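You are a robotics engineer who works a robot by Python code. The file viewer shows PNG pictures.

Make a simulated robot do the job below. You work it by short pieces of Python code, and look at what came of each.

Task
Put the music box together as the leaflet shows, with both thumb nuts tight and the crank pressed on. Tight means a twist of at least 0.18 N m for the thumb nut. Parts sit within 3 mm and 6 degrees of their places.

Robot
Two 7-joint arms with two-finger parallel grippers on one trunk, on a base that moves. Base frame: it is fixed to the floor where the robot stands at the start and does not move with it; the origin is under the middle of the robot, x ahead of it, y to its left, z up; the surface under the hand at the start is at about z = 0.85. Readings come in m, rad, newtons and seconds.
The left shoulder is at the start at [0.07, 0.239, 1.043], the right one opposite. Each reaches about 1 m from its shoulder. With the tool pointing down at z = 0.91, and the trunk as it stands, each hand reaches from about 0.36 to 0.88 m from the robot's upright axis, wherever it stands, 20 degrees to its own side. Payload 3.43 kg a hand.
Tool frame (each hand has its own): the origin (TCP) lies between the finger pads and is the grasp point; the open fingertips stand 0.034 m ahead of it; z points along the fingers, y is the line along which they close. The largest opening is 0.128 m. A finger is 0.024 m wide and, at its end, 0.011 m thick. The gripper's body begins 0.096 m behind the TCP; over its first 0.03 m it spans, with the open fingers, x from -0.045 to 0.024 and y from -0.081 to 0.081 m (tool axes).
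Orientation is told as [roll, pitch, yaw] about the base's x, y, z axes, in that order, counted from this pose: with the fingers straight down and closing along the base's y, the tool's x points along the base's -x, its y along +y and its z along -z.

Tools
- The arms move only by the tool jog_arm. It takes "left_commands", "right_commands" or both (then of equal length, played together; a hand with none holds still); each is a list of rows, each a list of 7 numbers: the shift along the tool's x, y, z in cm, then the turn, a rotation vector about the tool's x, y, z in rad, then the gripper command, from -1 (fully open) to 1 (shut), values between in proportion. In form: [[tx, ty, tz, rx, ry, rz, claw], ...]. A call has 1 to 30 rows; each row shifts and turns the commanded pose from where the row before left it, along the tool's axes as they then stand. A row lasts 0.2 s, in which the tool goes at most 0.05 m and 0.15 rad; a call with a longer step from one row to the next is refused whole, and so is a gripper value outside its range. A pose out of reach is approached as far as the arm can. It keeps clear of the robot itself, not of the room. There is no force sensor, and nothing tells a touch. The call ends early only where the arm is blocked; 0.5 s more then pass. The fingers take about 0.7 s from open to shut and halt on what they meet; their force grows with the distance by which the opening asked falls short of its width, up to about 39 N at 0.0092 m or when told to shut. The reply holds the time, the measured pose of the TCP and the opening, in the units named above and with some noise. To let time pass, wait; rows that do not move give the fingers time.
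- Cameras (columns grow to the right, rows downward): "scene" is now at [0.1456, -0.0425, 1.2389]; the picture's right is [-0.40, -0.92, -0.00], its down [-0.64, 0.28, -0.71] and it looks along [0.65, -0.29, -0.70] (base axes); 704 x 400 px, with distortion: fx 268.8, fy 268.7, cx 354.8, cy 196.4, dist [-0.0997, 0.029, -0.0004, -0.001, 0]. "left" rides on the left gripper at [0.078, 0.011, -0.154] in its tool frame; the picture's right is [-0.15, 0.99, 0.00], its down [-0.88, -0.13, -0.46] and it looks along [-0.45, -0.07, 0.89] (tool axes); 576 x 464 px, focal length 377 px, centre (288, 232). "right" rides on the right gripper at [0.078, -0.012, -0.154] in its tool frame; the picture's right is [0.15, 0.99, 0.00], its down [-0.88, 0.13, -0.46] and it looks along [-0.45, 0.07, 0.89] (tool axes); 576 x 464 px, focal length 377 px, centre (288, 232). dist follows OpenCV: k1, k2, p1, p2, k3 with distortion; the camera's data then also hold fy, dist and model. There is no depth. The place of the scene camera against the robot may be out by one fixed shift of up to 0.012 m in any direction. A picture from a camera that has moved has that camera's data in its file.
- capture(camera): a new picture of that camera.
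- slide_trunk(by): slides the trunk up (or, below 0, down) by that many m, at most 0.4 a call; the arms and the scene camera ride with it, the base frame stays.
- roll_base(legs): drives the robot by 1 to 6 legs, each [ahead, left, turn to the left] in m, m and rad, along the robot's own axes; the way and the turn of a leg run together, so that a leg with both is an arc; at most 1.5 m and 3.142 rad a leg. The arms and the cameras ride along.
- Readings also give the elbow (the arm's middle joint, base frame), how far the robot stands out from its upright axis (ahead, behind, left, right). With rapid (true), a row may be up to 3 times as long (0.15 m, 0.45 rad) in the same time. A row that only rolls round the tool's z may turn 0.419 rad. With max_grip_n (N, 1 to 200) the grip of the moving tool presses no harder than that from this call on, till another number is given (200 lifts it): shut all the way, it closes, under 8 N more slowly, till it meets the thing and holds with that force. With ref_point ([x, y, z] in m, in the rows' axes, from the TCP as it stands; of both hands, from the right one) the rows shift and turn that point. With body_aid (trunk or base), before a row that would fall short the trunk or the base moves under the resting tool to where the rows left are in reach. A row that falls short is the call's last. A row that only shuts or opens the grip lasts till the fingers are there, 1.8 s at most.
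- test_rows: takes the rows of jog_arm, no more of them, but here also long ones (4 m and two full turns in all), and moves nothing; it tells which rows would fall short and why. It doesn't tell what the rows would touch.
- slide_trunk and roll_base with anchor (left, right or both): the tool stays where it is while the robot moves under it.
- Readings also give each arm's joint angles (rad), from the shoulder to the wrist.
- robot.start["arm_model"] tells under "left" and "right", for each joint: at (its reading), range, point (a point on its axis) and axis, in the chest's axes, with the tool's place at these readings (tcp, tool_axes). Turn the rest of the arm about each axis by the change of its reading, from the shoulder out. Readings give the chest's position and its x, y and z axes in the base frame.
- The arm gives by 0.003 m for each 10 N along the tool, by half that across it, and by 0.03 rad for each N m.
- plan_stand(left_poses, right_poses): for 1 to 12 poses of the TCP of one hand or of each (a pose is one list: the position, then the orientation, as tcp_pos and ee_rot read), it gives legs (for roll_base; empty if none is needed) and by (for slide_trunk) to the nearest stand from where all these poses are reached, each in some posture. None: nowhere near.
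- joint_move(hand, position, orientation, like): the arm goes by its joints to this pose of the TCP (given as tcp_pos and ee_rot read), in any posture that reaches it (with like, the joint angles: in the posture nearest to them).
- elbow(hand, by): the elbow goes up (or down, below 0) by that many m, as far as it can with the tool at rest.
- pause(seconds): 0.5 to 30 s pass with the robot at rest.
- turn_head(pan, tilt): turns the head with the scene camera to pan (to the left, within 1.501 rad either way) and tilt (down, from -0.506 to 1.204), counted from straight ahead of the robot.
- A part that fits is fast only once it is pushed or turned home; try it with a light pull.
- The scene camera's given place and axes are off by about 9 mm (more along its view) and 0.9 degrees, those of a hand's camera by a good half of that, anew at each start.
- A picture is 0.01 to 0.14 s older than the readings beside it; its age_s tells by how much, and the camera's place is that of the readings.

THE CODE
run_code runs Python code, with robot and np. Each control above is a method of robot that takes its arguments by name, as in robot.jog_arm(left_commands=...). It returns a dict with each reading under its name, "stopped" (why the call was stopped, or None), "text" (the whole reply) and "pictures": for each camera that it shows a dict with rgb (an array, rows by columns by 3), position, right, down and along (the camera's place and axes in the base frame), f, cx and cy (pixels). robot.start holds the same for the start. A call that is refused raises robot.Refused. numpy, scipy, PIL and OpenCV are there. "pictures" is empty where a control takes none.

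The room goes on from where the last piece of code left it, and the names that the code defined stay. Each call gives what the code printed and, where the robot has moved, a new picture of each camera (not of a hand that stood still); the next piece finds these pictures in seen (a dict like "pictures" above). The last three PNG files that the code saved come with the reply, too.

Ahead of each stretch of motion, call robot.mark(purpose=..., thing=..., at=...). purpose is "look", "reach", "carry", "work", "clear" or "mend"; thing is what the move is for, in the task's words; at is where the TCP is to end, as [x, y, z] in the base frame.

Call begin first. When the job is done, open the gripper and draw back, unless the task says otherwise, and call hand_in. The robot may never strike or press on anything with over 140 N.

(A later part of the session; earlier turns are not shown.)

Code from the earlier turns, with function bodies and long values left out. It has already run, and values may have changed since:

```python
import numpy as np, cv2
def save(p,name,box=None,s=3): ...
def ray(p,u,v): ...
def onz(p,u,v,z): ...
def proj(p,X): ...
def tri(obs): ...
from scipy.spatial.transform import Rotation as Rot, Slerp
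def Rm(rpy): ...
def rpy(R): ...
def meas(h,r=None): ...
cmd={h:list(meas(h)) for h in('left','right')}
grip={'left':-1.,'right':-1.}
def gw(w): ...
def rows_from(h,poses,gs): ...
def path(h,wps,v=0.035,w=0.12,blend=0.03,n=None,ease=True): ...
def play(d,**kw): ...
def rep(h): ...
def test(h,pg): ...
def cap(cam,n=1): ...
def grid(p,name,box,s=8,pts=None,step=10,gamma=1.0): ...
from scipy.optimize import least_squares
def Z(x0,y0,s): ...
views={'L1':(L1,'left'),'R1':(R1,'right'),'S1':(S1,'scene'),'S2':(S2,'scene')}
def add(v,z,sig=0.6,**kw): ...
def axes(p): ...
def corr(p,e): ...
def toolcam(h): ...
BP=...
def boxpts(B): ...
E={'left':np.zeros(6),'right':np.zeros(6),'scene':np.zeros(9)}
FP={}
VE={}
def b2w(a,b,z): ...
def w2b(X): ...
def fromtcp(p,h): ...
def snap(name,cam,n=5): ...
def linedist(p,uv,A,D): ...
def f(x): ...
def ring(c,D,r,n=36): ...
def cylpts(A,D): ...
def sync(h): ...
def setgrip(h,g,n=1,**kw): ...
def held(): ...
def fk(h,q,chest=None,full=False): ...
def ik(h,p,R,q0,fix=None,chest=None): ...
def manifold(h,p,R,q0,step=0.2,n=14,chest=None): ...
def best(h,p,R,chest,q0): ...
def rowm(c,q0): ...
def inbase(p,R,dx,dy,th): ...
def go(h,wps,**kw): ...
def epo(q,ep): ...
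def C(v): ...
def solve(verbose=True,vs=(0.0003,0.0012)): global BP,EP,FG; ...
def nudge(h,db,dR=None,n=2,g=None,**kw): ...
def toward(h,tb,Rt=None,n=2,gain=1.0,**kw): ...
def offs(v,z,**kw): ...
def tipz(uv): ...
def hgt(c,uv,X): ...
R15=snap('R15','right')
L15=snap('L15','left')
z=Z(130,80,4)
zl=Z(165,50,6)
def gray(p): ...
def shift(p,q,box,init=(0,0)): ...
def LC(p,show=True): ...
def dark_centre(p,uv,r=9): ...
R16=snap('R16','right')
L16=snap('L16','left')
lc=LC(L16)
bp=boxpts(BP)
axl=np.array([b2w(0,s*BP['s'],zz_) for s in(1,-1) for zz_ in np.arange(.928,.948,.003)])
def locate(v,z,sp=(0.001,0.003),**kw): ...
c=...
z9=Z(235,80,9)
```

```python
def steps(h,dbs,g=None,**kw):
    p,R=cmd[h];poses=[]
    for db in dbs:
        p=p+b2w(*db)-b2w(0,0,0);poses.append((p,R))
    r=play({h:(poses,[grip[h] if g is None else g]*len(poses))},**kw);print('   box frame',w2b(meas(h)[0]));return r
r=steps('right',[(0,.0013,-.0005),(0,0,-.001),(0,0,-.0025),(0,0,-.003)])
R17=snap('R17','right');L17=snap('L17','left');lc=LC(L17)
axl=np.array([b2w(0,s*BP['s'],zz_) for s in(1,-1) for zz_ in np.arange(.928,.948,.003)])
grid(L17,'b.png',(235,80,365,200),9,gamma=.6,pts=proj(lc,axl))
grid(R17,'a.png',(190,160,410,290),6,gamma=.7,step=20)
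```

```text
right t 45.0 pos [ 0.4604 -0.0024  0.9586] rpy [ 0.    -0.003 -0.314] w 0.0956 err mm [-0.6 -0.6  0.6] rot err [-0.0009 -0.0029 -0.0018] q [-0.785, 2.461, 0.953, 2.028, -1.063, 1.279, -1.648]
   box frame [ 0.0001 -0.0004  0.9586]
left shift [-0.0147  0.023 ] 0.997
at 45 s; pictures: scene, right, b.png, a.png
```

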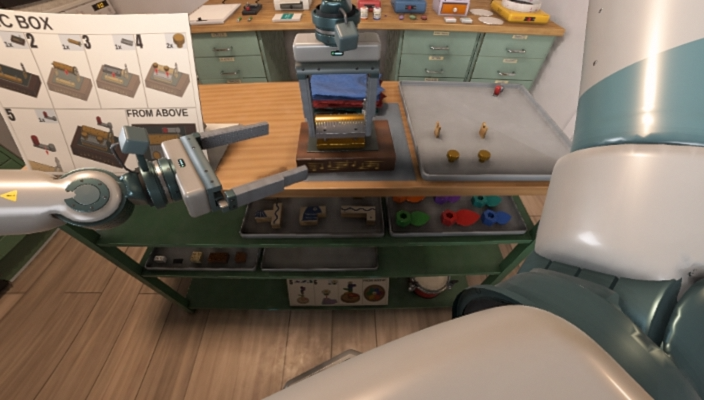

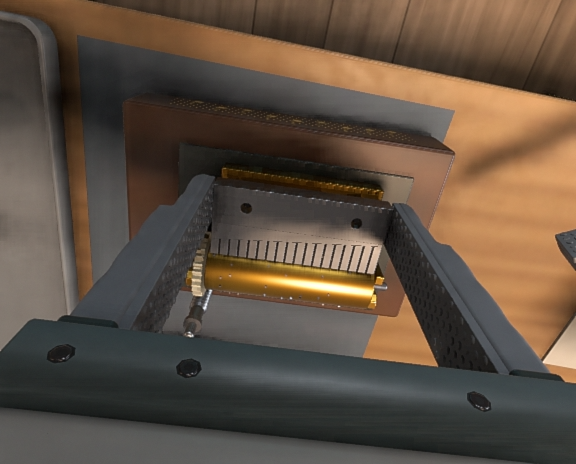

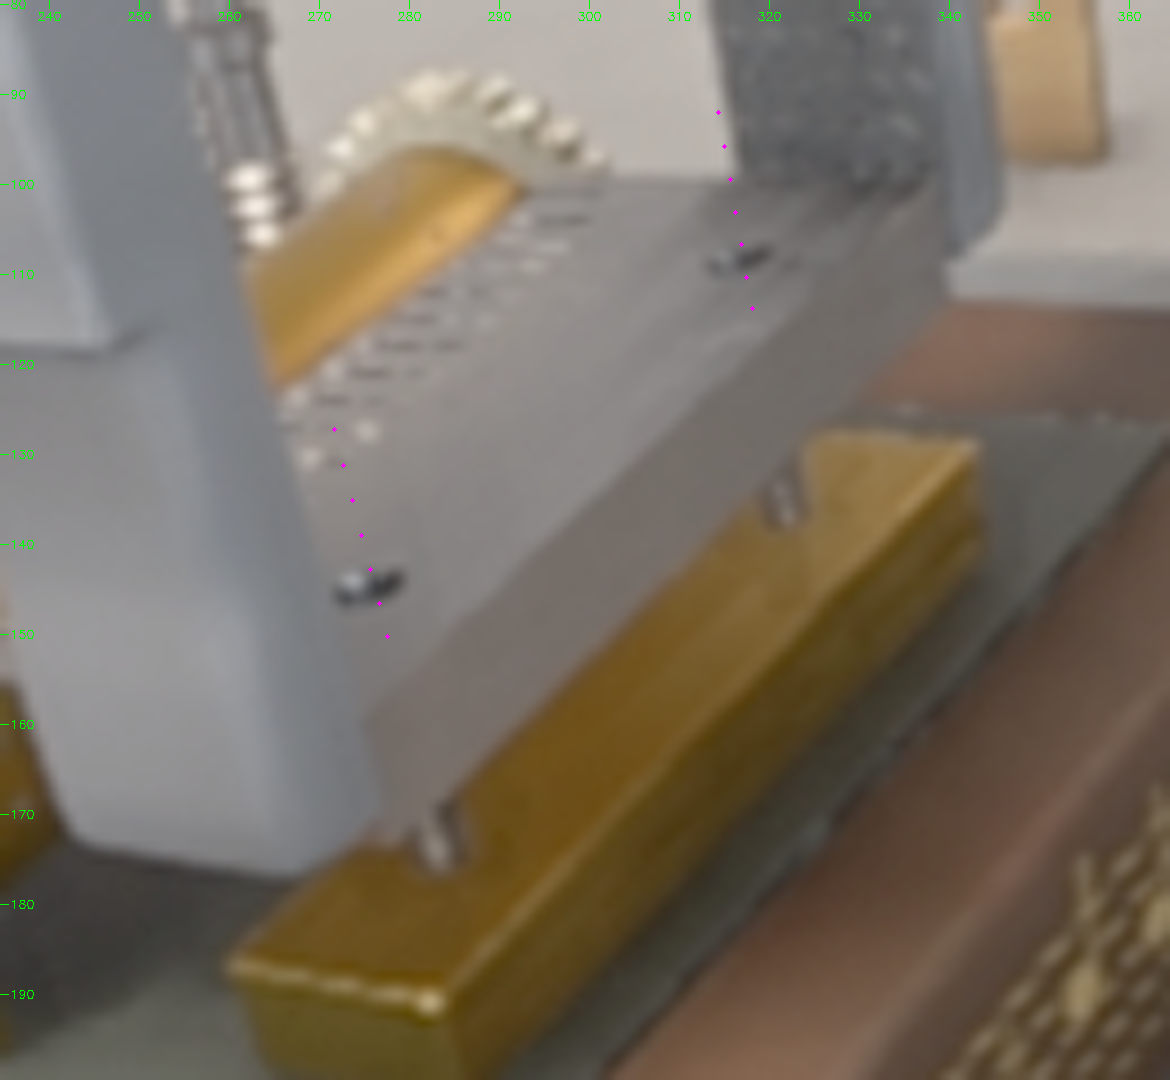

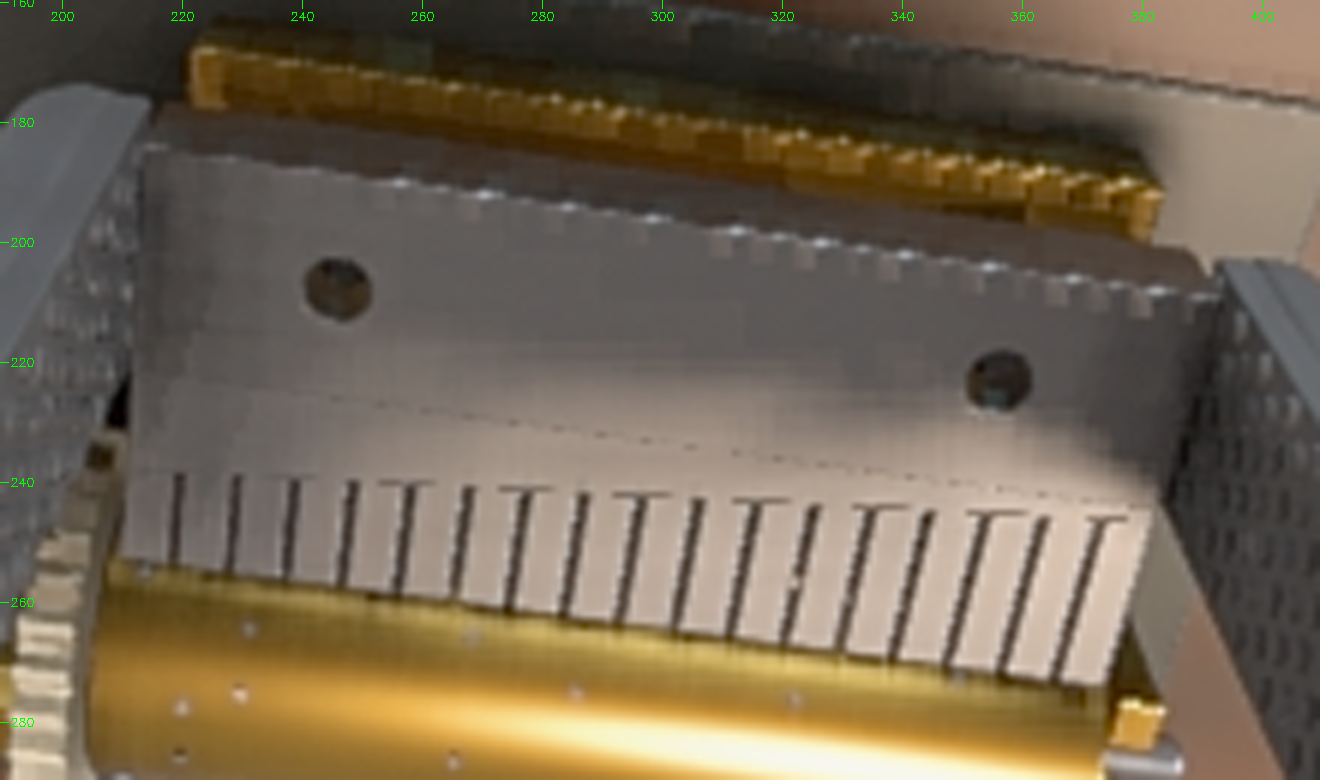

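```python
r=steps('right',[(0,-.0002,-.004),(0,0,-.006),(0,0,-.005),(0,0,-.0035)])
R18=snap('R18','right');L18=snap('L18','left');lc=LC(L18)
axl=np.array([b2w(0,s*BP['s'],zz_) for s in(1,-1) for zz_ in np.arange(.916,.93,.003)])
grid(L18,'b.png',(235,80,365,210),9,gamma=.6,pts=proj(lc,axl))
grid(R18,'a.png',(190,160,410,310),6,gamma=.7,step=20)
```

```text
right t 46.0 pos [ 0.4614 -0.0023  0.9439] rpy [ 0.005 -0.007 -0.314] w 0.0956 err mm [ 0.4 -0.3  4.4] rot err [ 0.0026 -0.0082 -0.0018] q [-0.801, 2.459, 0.939, 2.046, -1.089, 1.25, -1.634]
   box frame [0.001  0.     0.9439]
left shift [-0.6524  0.4608] 0.994
at 46 s; pictures: scene, right, b.png, a.png
```

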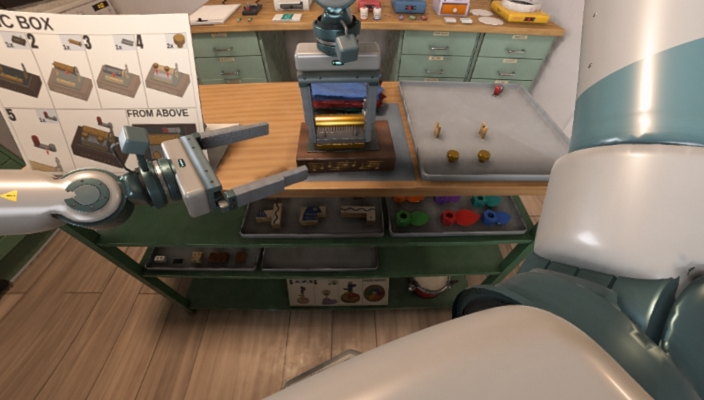

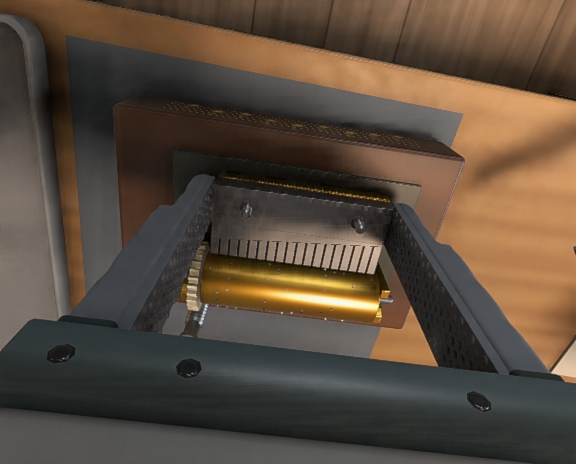

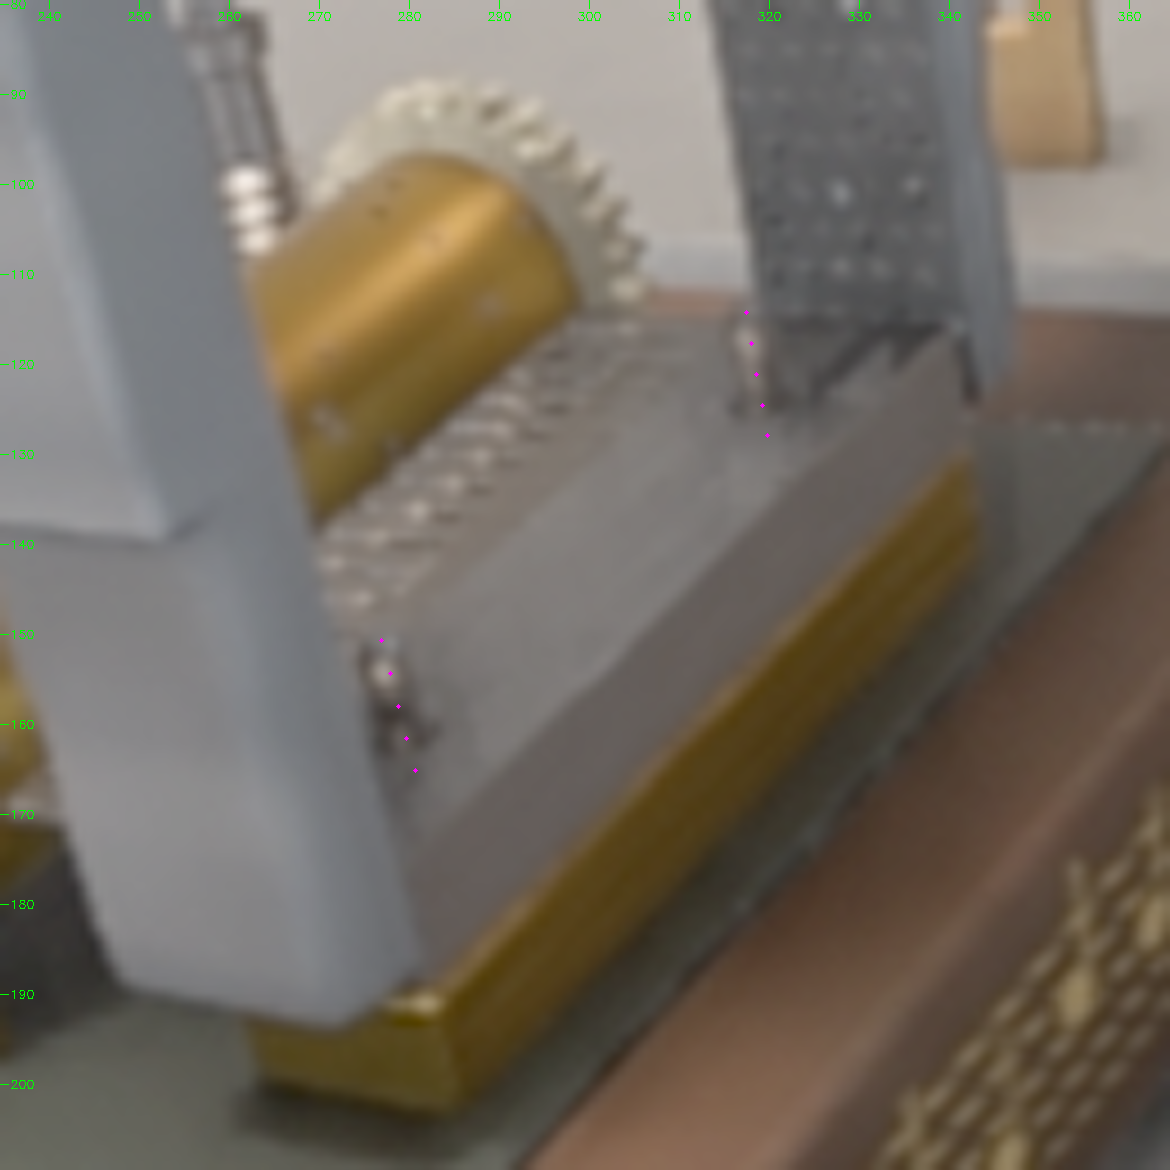

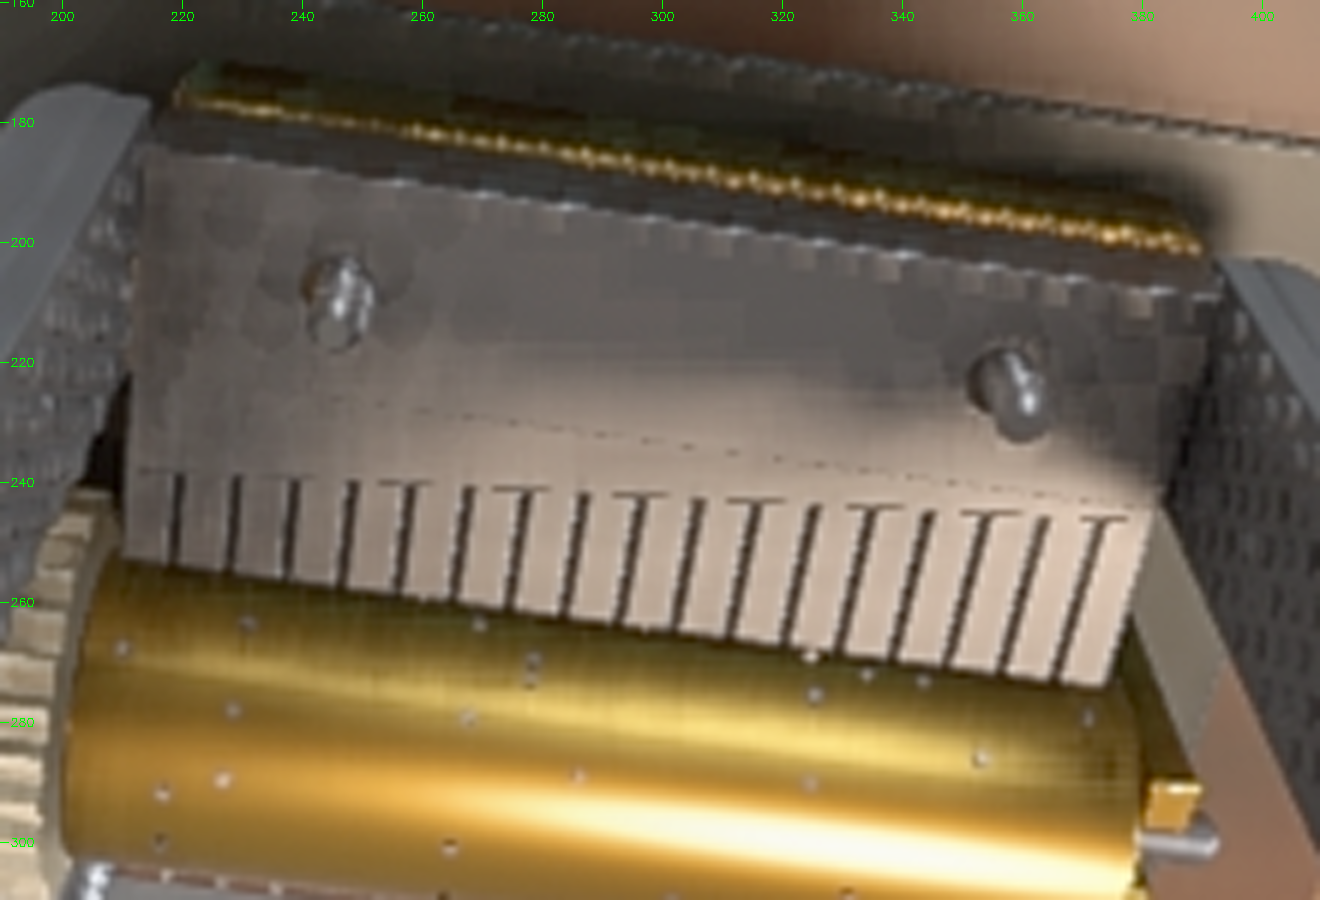

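```python
p0=meas('right')[0]
robot.mark(purpose="clear", thing="comb", at=p0.tolist())
r=play({'right':([(cmd['right'][0]+[0,0,.002],cmd['right'][1]),(cmd['right'][0]+[0,0,.004],cmd['right'][1])],[gw(.110)]*2)})
sync('right');p0=cmd['right'][0]
pn=np.array([FP['nutL'][0],FP['nutL'][1],0.935]);Rn=Rm([0,0,-0.1])
robot.mark(purpose="reach", thing="thumb nut", at=pn.tolist())
wps=[(np.array([p0[0],p0[1],0.995]),None,gw(.110)),(np.array([pn[0]+.01,pn[1]+.03,0.99]),Rn,gw(.05)),(pn,Rn,gw(.046))]
r=go('right',wps,v=0.035,blend=0.022)
R19=snap('R19','right');L19=snap('L19','left');lc=LC(L19)
def nutpts(top): return np.vstack([ring(top,np.array([0,0,1.]),.013),top])
grid(R19,'a.png',(230,140,380,250),8,gamma=.8,pts=proj(C('R19'),nutpts(FP['nutL'])))
grid(L19,'b.png',(175,60,375,230),6,gamma=.7)
```

```text
right t 46.8 pos [ 0.459  -0.0017  0.9437] rpy [ 0.001 -0.004 -0.313] w 0.1097 err mm [-2.   0.3  0.2] rot err [-0.0003 -0.0041 -0.0008] q [-0.799, 2.461, 0.937, 2.047, -1.087, 1.25, -1.632]
right t 49.7 pos [ 0.3776 -0.2256  0.9361] rpy [ 0.003  0.    -0.103] w 0.0455 err mm [2.1 0.1 1.1] rot err [ 0.003  -0.0003 -0.003 ] q [-0.541, 1.817, 0.817, 2.217, -1.246, 1.644, -2.129]
left shift [-0.1064  0.2668] 0.999
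at 50 s; pictures: scene, right, a.png, b.png
```

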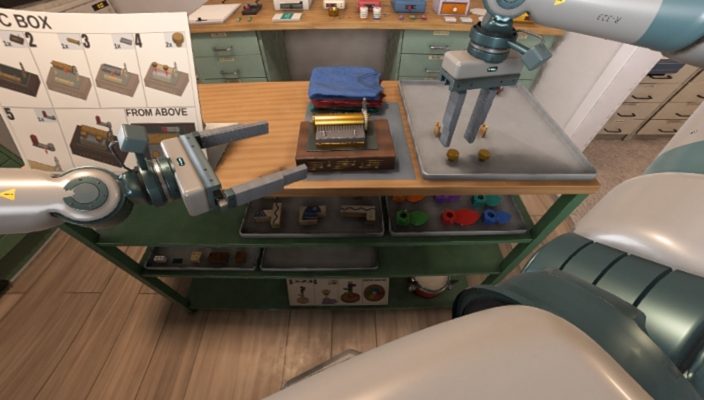

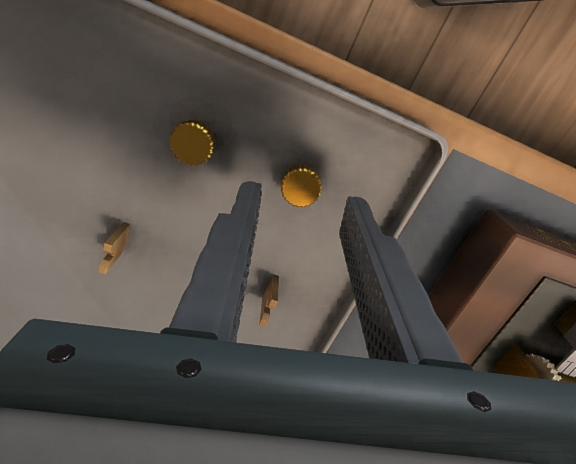

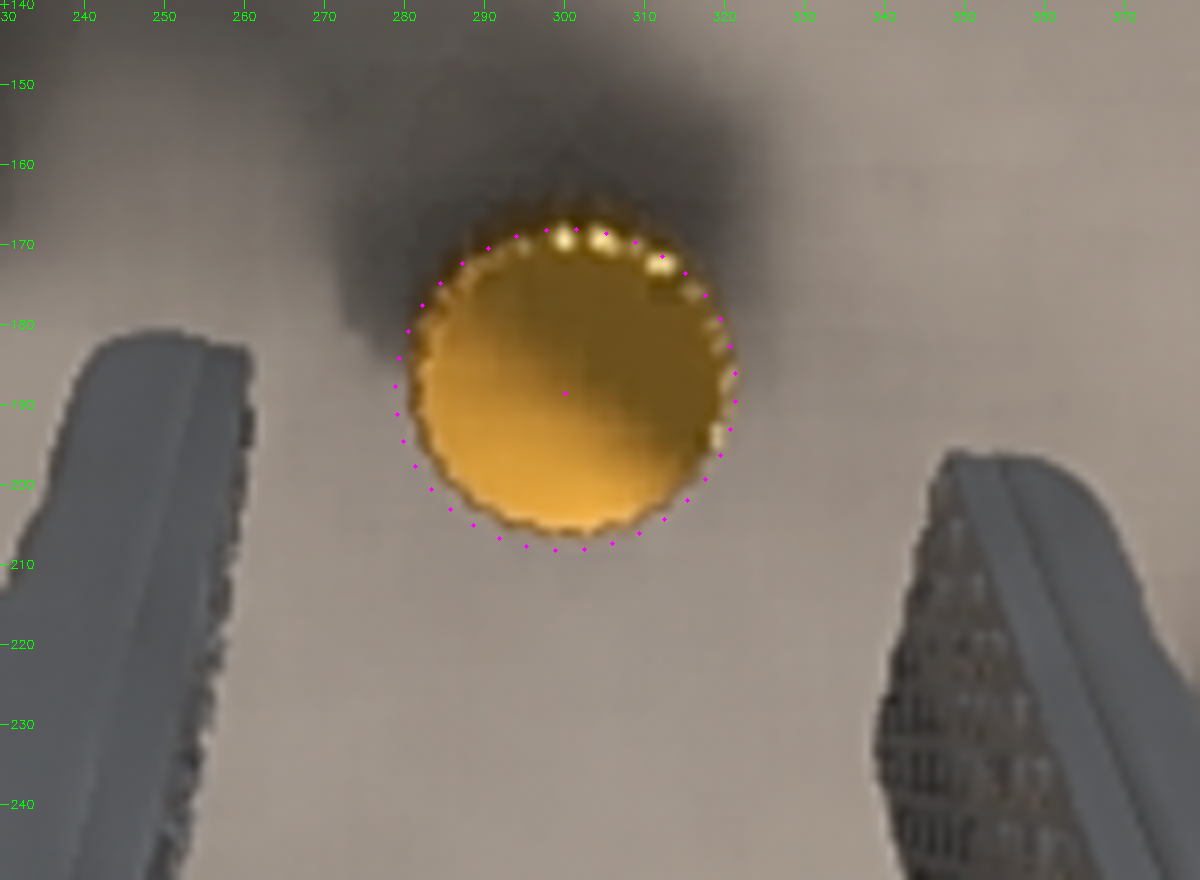

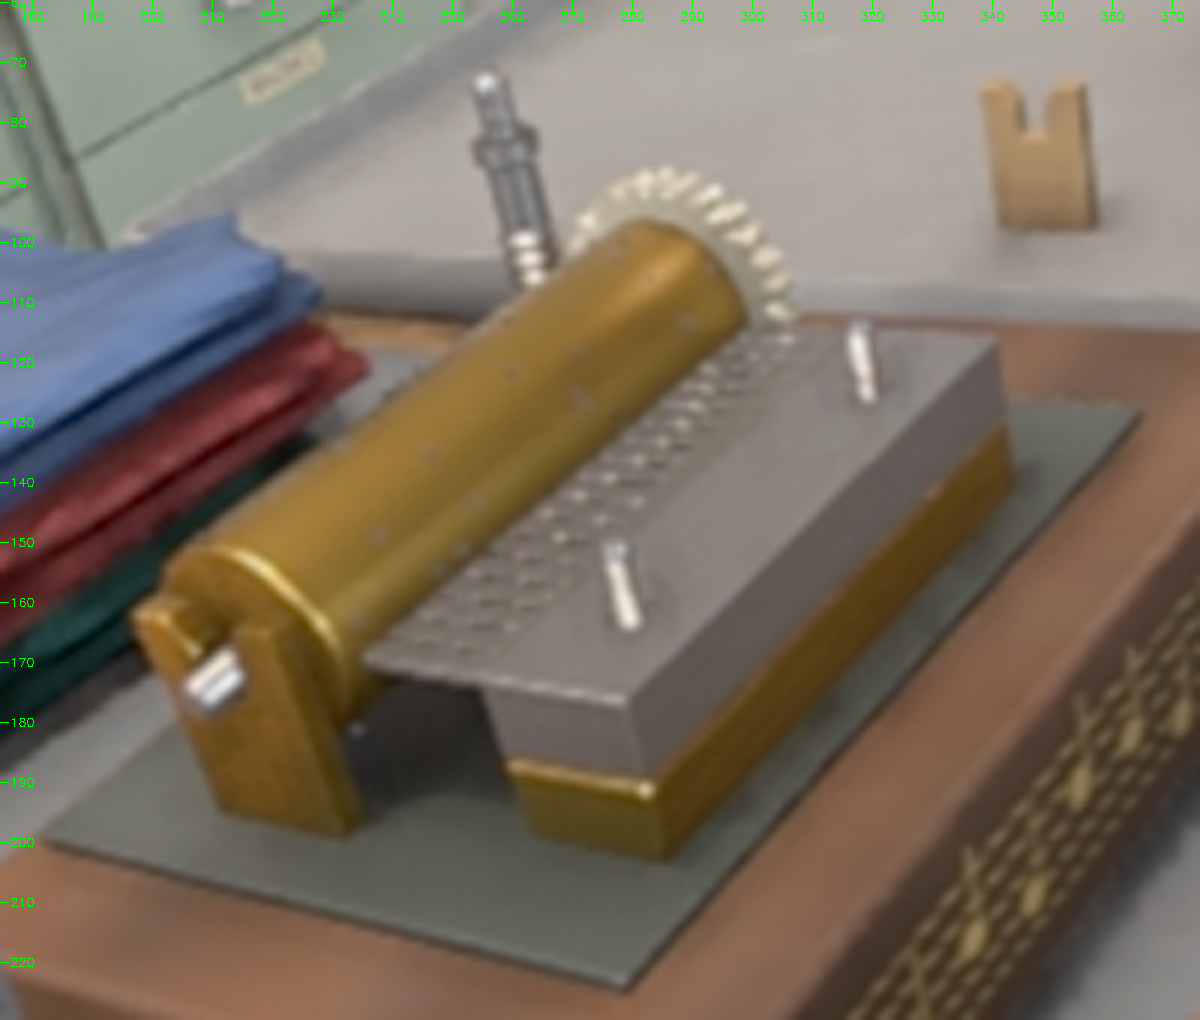

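```python
z=Z(230,140,8);c=C('R19');t,R=meas('right')
X=onz(c,*z(571,382),0.876);print(X,R.T@(X-t))
print('comb top z',hgt(lc,Z(175,60,6)(627,699),b2w(-.0105,.0472,0)))
sync('right');Rn=Rm([0,0,-0.1])
pgn=np.array([X[0],X[1],0.899])
robot.mark(purpose="reach", thing="thumb nut", at=pgn.tolist())
r=go('right',[(pgn,Rn,gw(.040))],v=0.018)
R20=snap('R20','right');L20=snap('L20','left')
t,R=meas('right')
def nutpts(top): return np.vstack([ring(top,np.array([0,0,1.]),.0125),top])
grid(R20,'a.png',(250,165,360,260),10,gamma=.7,pts=proj(C('R20'),nutpts(np.array([*(t+R@[0,0,.023])[:2],.876]))))
grid(L20,'c.png',(380,40,470,110),10,gamma=.7)
```

```text
[ 0.3746 -0.2253  0.876 ] [ 0.003  -0.0002  0.0601]
comb top z 0.9187739805847497
right t 51.3 pos [ 0.3723 -0.2245  0.8982] rpy [-0.007 -0.003 -0.104] w 0.0397 err mm [-2.3  0.8 -0.8] rot err [-0.0073 -0.0023 -0.004 ] q [-0.583, 1.794, 0.766, 2.265, -1.326, 1.585, -2.105]
at 51 s; pictures: scene, right, a.png, c.png
```

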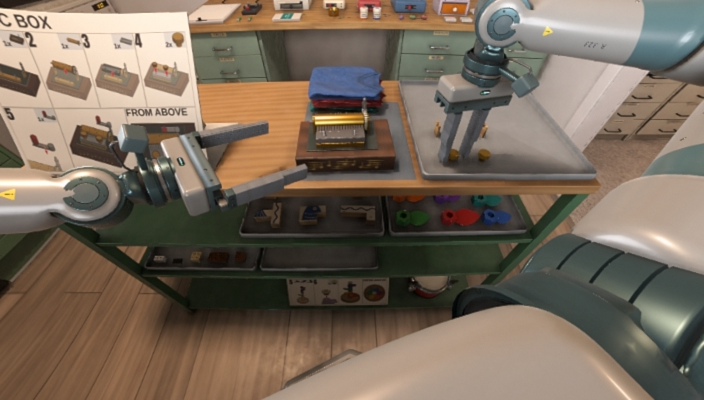

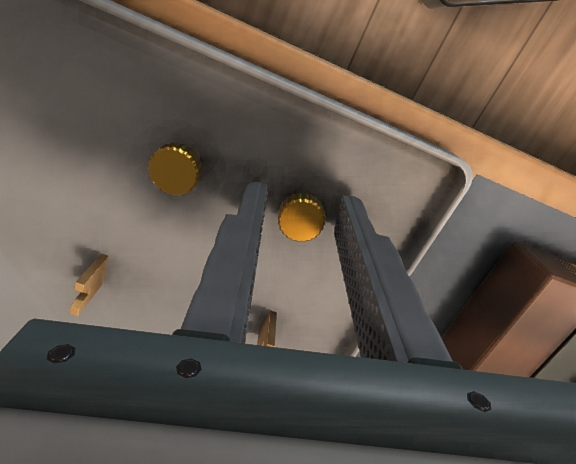

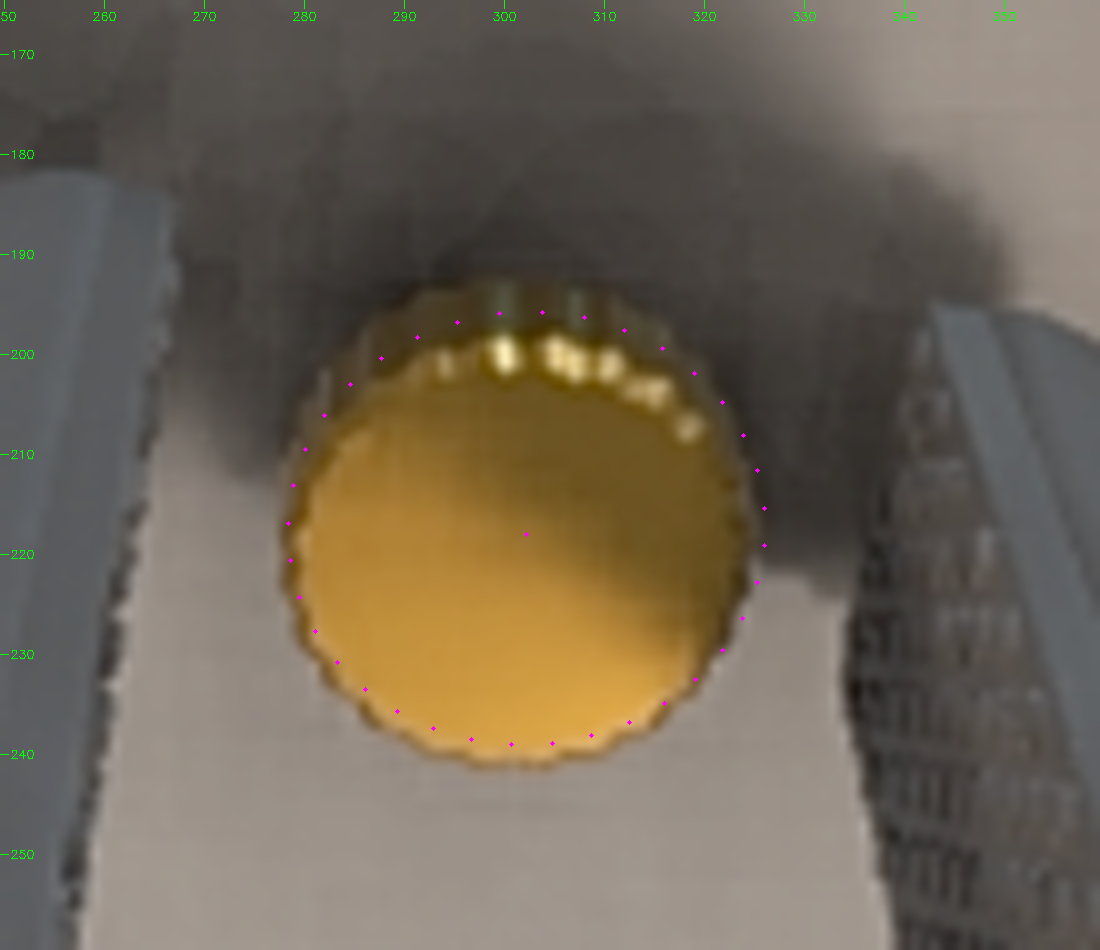

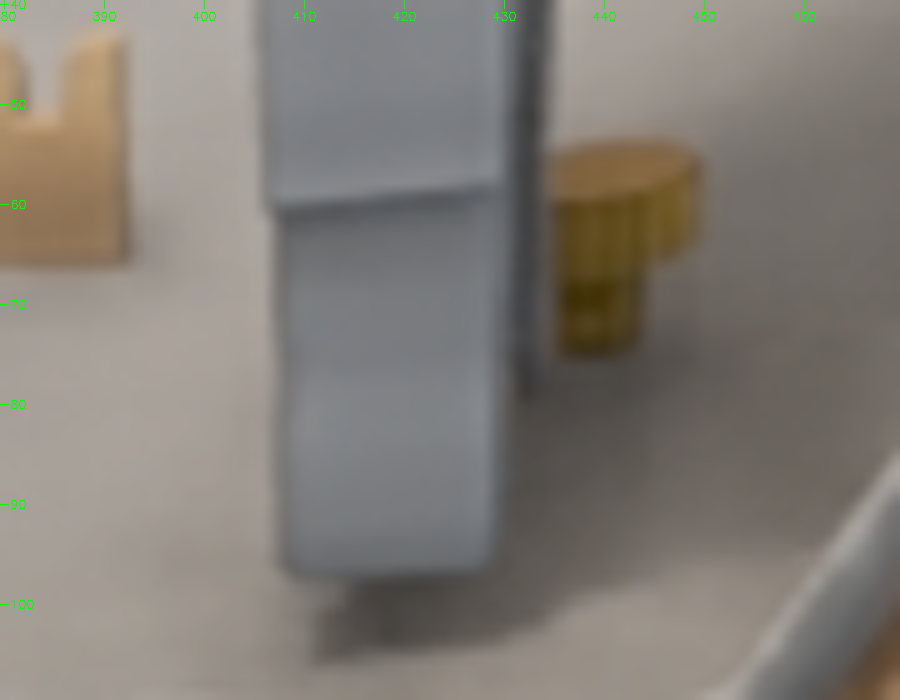

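```python
def nutfit(p,zt,guess=(0,0),a0=-70,a1=70,r0=0.0125,show=None):
    """centre of the head's top in the tool frame, from its far outline"""
    tc=corr(toolcam('right'),E['right']);im=p['rgb'].astype(np.float32)
    from scipy.ndimage import map_coordinates as mc
    yel=cv2.GaussianBlur((im[...,0]-im[...,2])/(im[...,0]+im[...,2]+20),(0,0),.6)
    c=np.array(guess,float)
    for it in range(3):
        P=[]
        for a in np.radians(np.arange(a0,a1+1,4)):
            d=np.array([-np.cos(a),np.sin(a)]);rs=np.linspace(r0-.003,r0+.003,61)
            uv=proj(tc,np.c_[c+np.outer(rs,d),np.full(61,zt)]);y=mc(yel,[uv[:,1],uv[:,0]],order=1)
            g=np.diff(y);i=np.argmin(g);lo=max(i-6,0);w=np.clip(-g[lo:i+7],0,None)
            if -g[i]>0.004: P.append(c+d*((rs[lo:i+7][:len(w)]+.00005)@w/w.sum()))
        P=np.array(P);s=least_squares(lambda x:np.r_[np.linalg.norm(P-x[:2],axis=1)-x[2],(x[2]-r0)*3],[*c,r0],loss='soft_l1',f_scale=2e-4);c=s.x[:2]
    if show: grid(p,show,(250,165,360,260),10,gamma=.7,pts=proj(tc,np.vstack([np.c_[P,np.full(len(P),zt)],[[*c,zt]]])))
    return s.x
t,R=meas('right');f=nutfit(R20,t[2]-.876,a0=-100,a1=100);print(f*1000)
d=R@[f[0],f[1],0]
cmdp=cmd['right'][0]+d+[0,0,.001];dR=Rot.from_matrix(Rn@R.T).as_rotvec()*[.6,.6,0]
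r=play({'right':([(cmdp,Rot.from_rotvec(dR).as_matrix()@cmd['right'][1])],[gw(.034)])})
R21=snap('R21','right');t,R=meas('right');f=nutfit(R21,t[2]-.876,a0=-90,a1=90,show='a.png');print(f*1000)
```

```text
[-1.9565 -0.3272 12.0761]
right t 52.1 pos [ 0.3754 -0.2253  0.8992] rpy [ 0.005  0.005 -0.101] w 0.0335 err mm [-1.1  0.5 -0.8] rot err [ 0.0011  0.0031 -0.001 ] q [-0.585, 1.792, 0.766, 2.251, -1.316, 1.583, -2.121]
[-0.417   0.1492 12.0251]
at 52 s; pictures: scene, right, a.png
```

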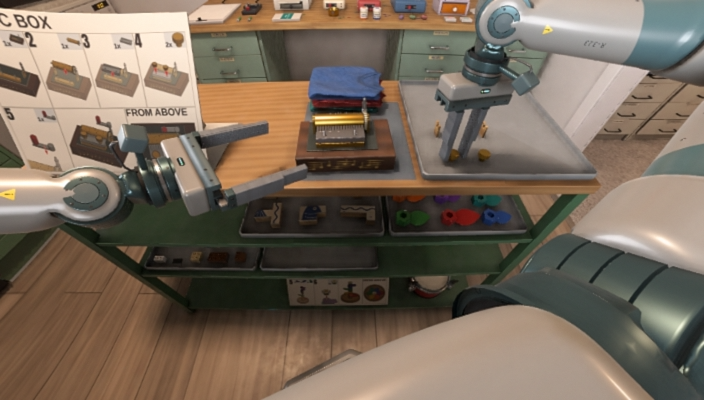

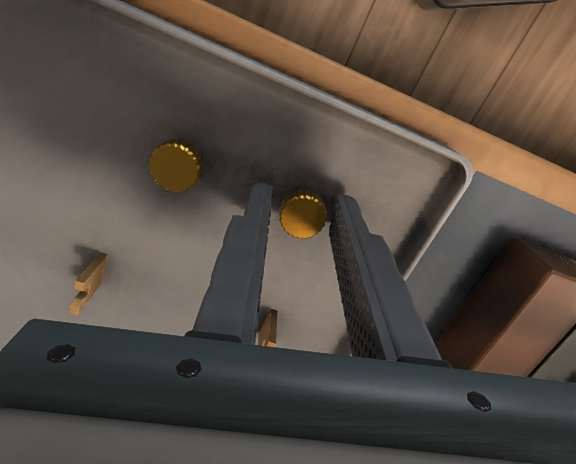

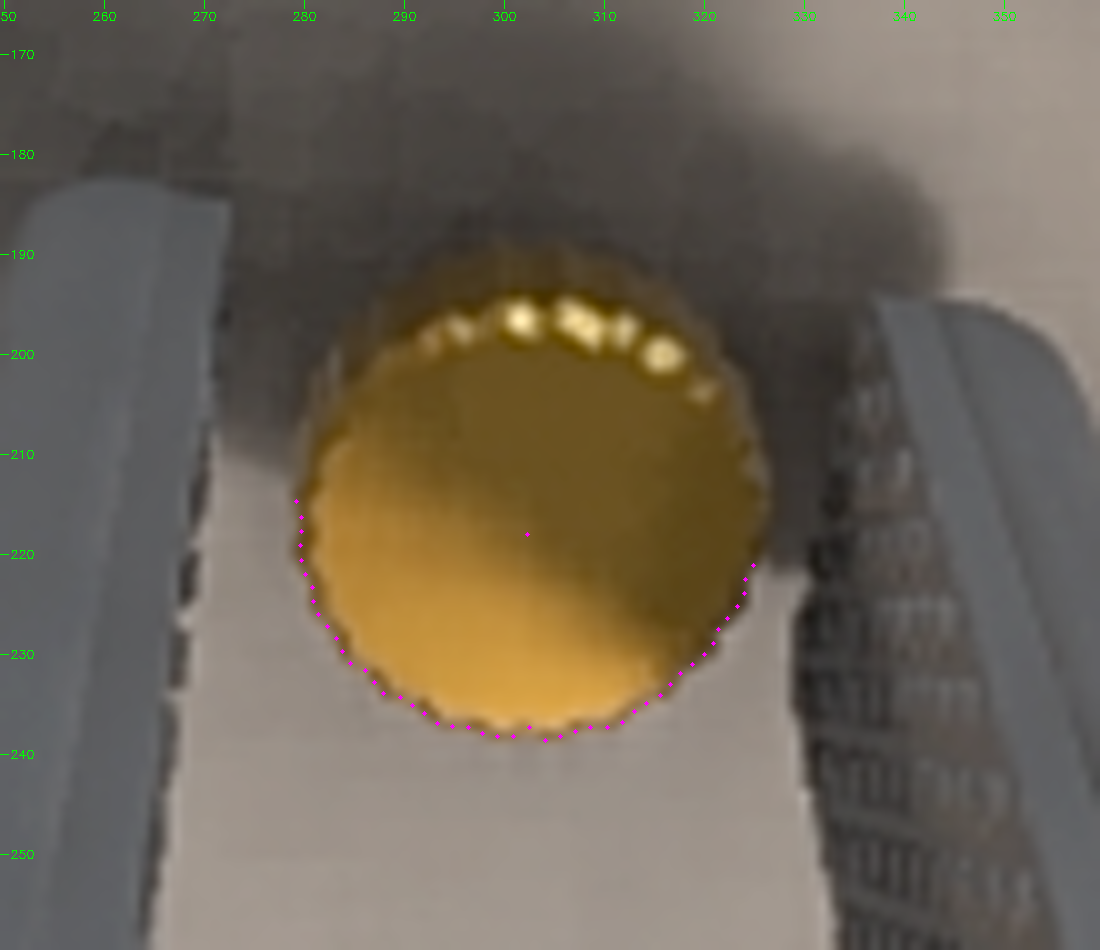

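```python
r=setgrip('right',1.0,max_grip_n=22)
R22=snap('R22','right');t,R=meas('right');zt_n=t[2]-.876;print(nutfit(R22,zt_n,a0=-60,a1=60)*1000,zt_n)
sync('right');p0=cmd['right'][0];Rs=Rm([0,0,0.80])
hov=b2w(0,BP['s'],0.979)
wps=[(np.array([p0[0],p0[1],0.96]),Rm([0,0,0.0]),None),(b2w(-.005,-.12,1.005),Rm([0,0,.3]),None),(b2w(0,BP['s'],1.005),Rs,None),(hov,Rs,None)]
robot.mark(purpose="carry", thing="thumb nut", at=hov.tolist())
r=go('right',wps,v=0.033,blend=0.022)
if r:
    R23=snap('R23','right');L23=snap('L23','left');lc=LC(L23);bp=boxpts(BP)
    grid(R23,'a.png',(130,60,470,340),4,pts=proj(C('R23'),np.array(list(bp.values()))),gamma=.7,step=20)
    axl=np.array([b2w(0,s*BP['s'],zz_) for s in(1,-1) for zz_ in np.arange(.928,.96,.003)])
    grid(L23,'b.png',(235,80,365,200),9,gamma=.6,pts=proj(lc,axl))
```

```text
right t 53.3 pos [ 0.3752 -0.2255  0.8983] rpy [-0.004  0.005 -0.102] w 0.0235 err mm [-1.3  0.3 -1.7] rot err [-0.0078  0.004  -0.002 ] q [-0.586, 1.799, 0.764, 2.251, -1.319, 1.583, -2.117]
[ 0.7882 -0.6567 12.3586] 0.022299999999999986
right t 56.6 pos [0.4709 0.025  0.9803] rpy [ 0.002 -0.007  0.806] w 0.0235 err mm [ 1.3 -1.3  1.3] rot err [ 0.0064 -0.0034  0.006 ] q [-0.855, 2.489, 1.101, 1.957, -1.058, 1.377, -2.73]
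left shift [-0.0348  0.0098] 0.999
at 57 s; pictures: scene, right, a.png, b.png
```

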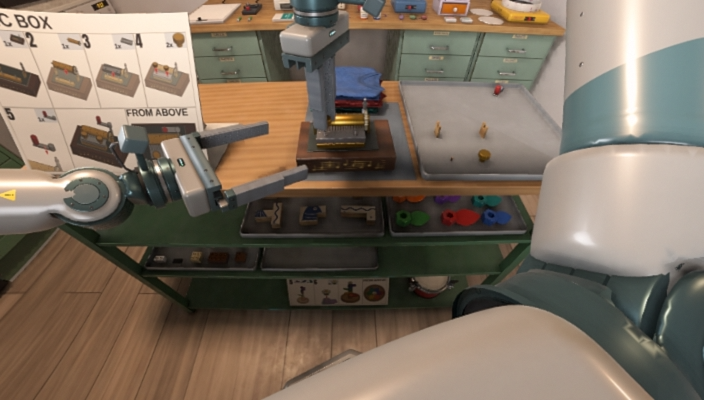

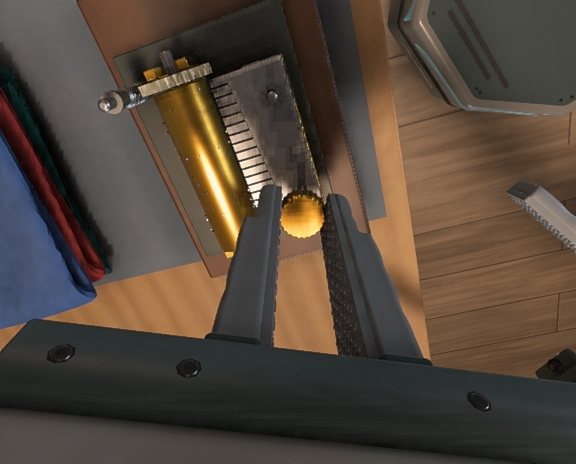

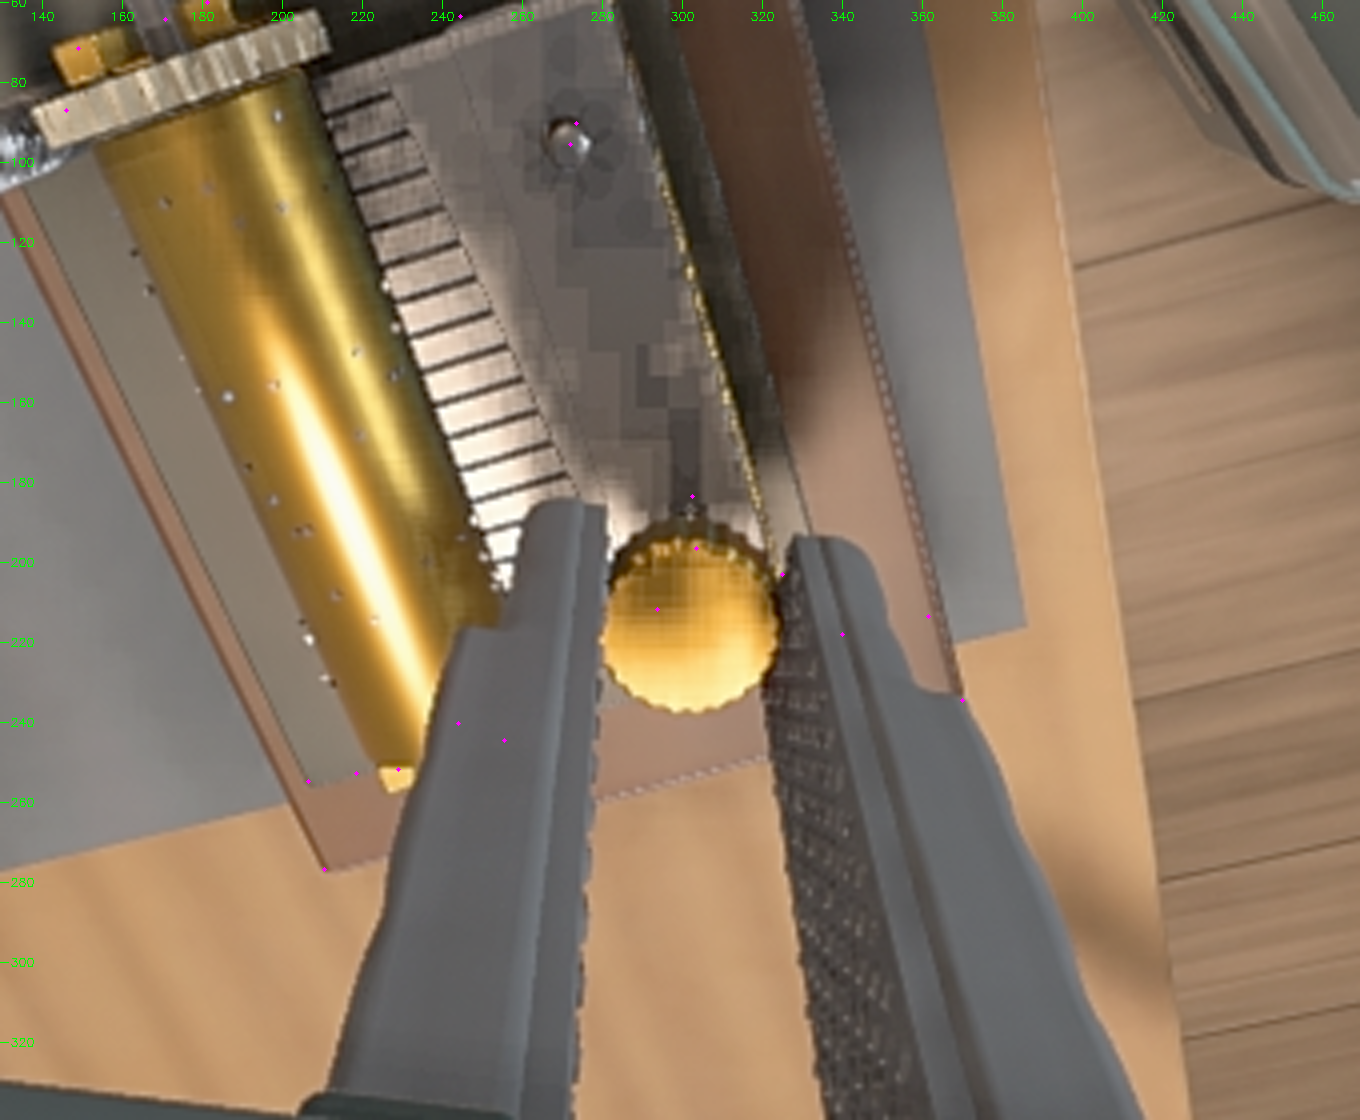

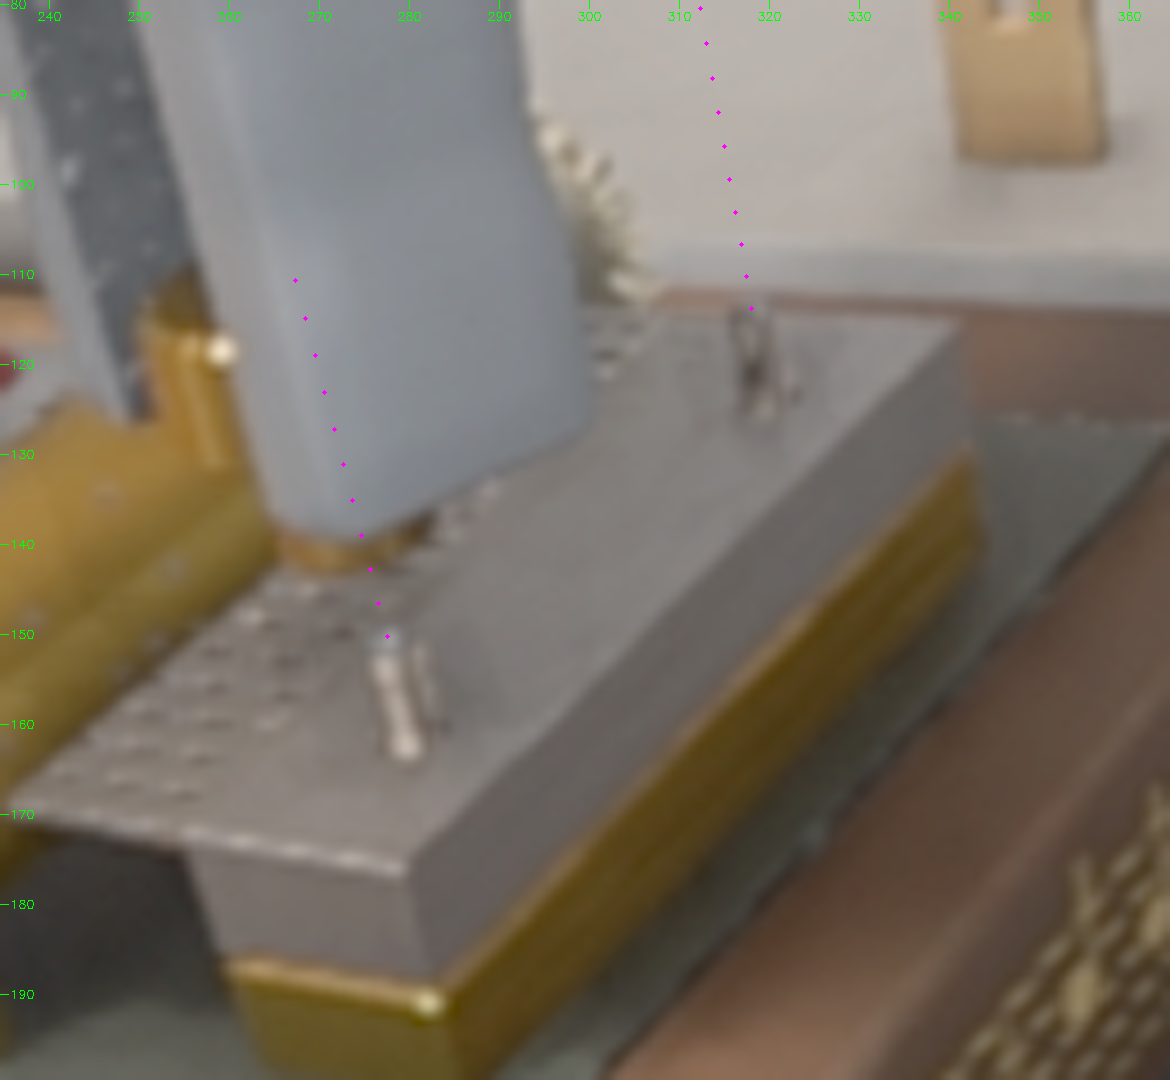

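```python
grid(R23,'a.png',(85,0,345,150),5,pts=proj(C('R23'),np.array(list(bp.values()))),gamma=.7,step=20)
grid(R23,'b.png',(250,165,360,260),10,gamma=.6)
grid(L23,'c.png',(380,40,470,110),10,gamma=.7)
```

```text
at 57 s; pictures: a.png, b.png, c.png
```

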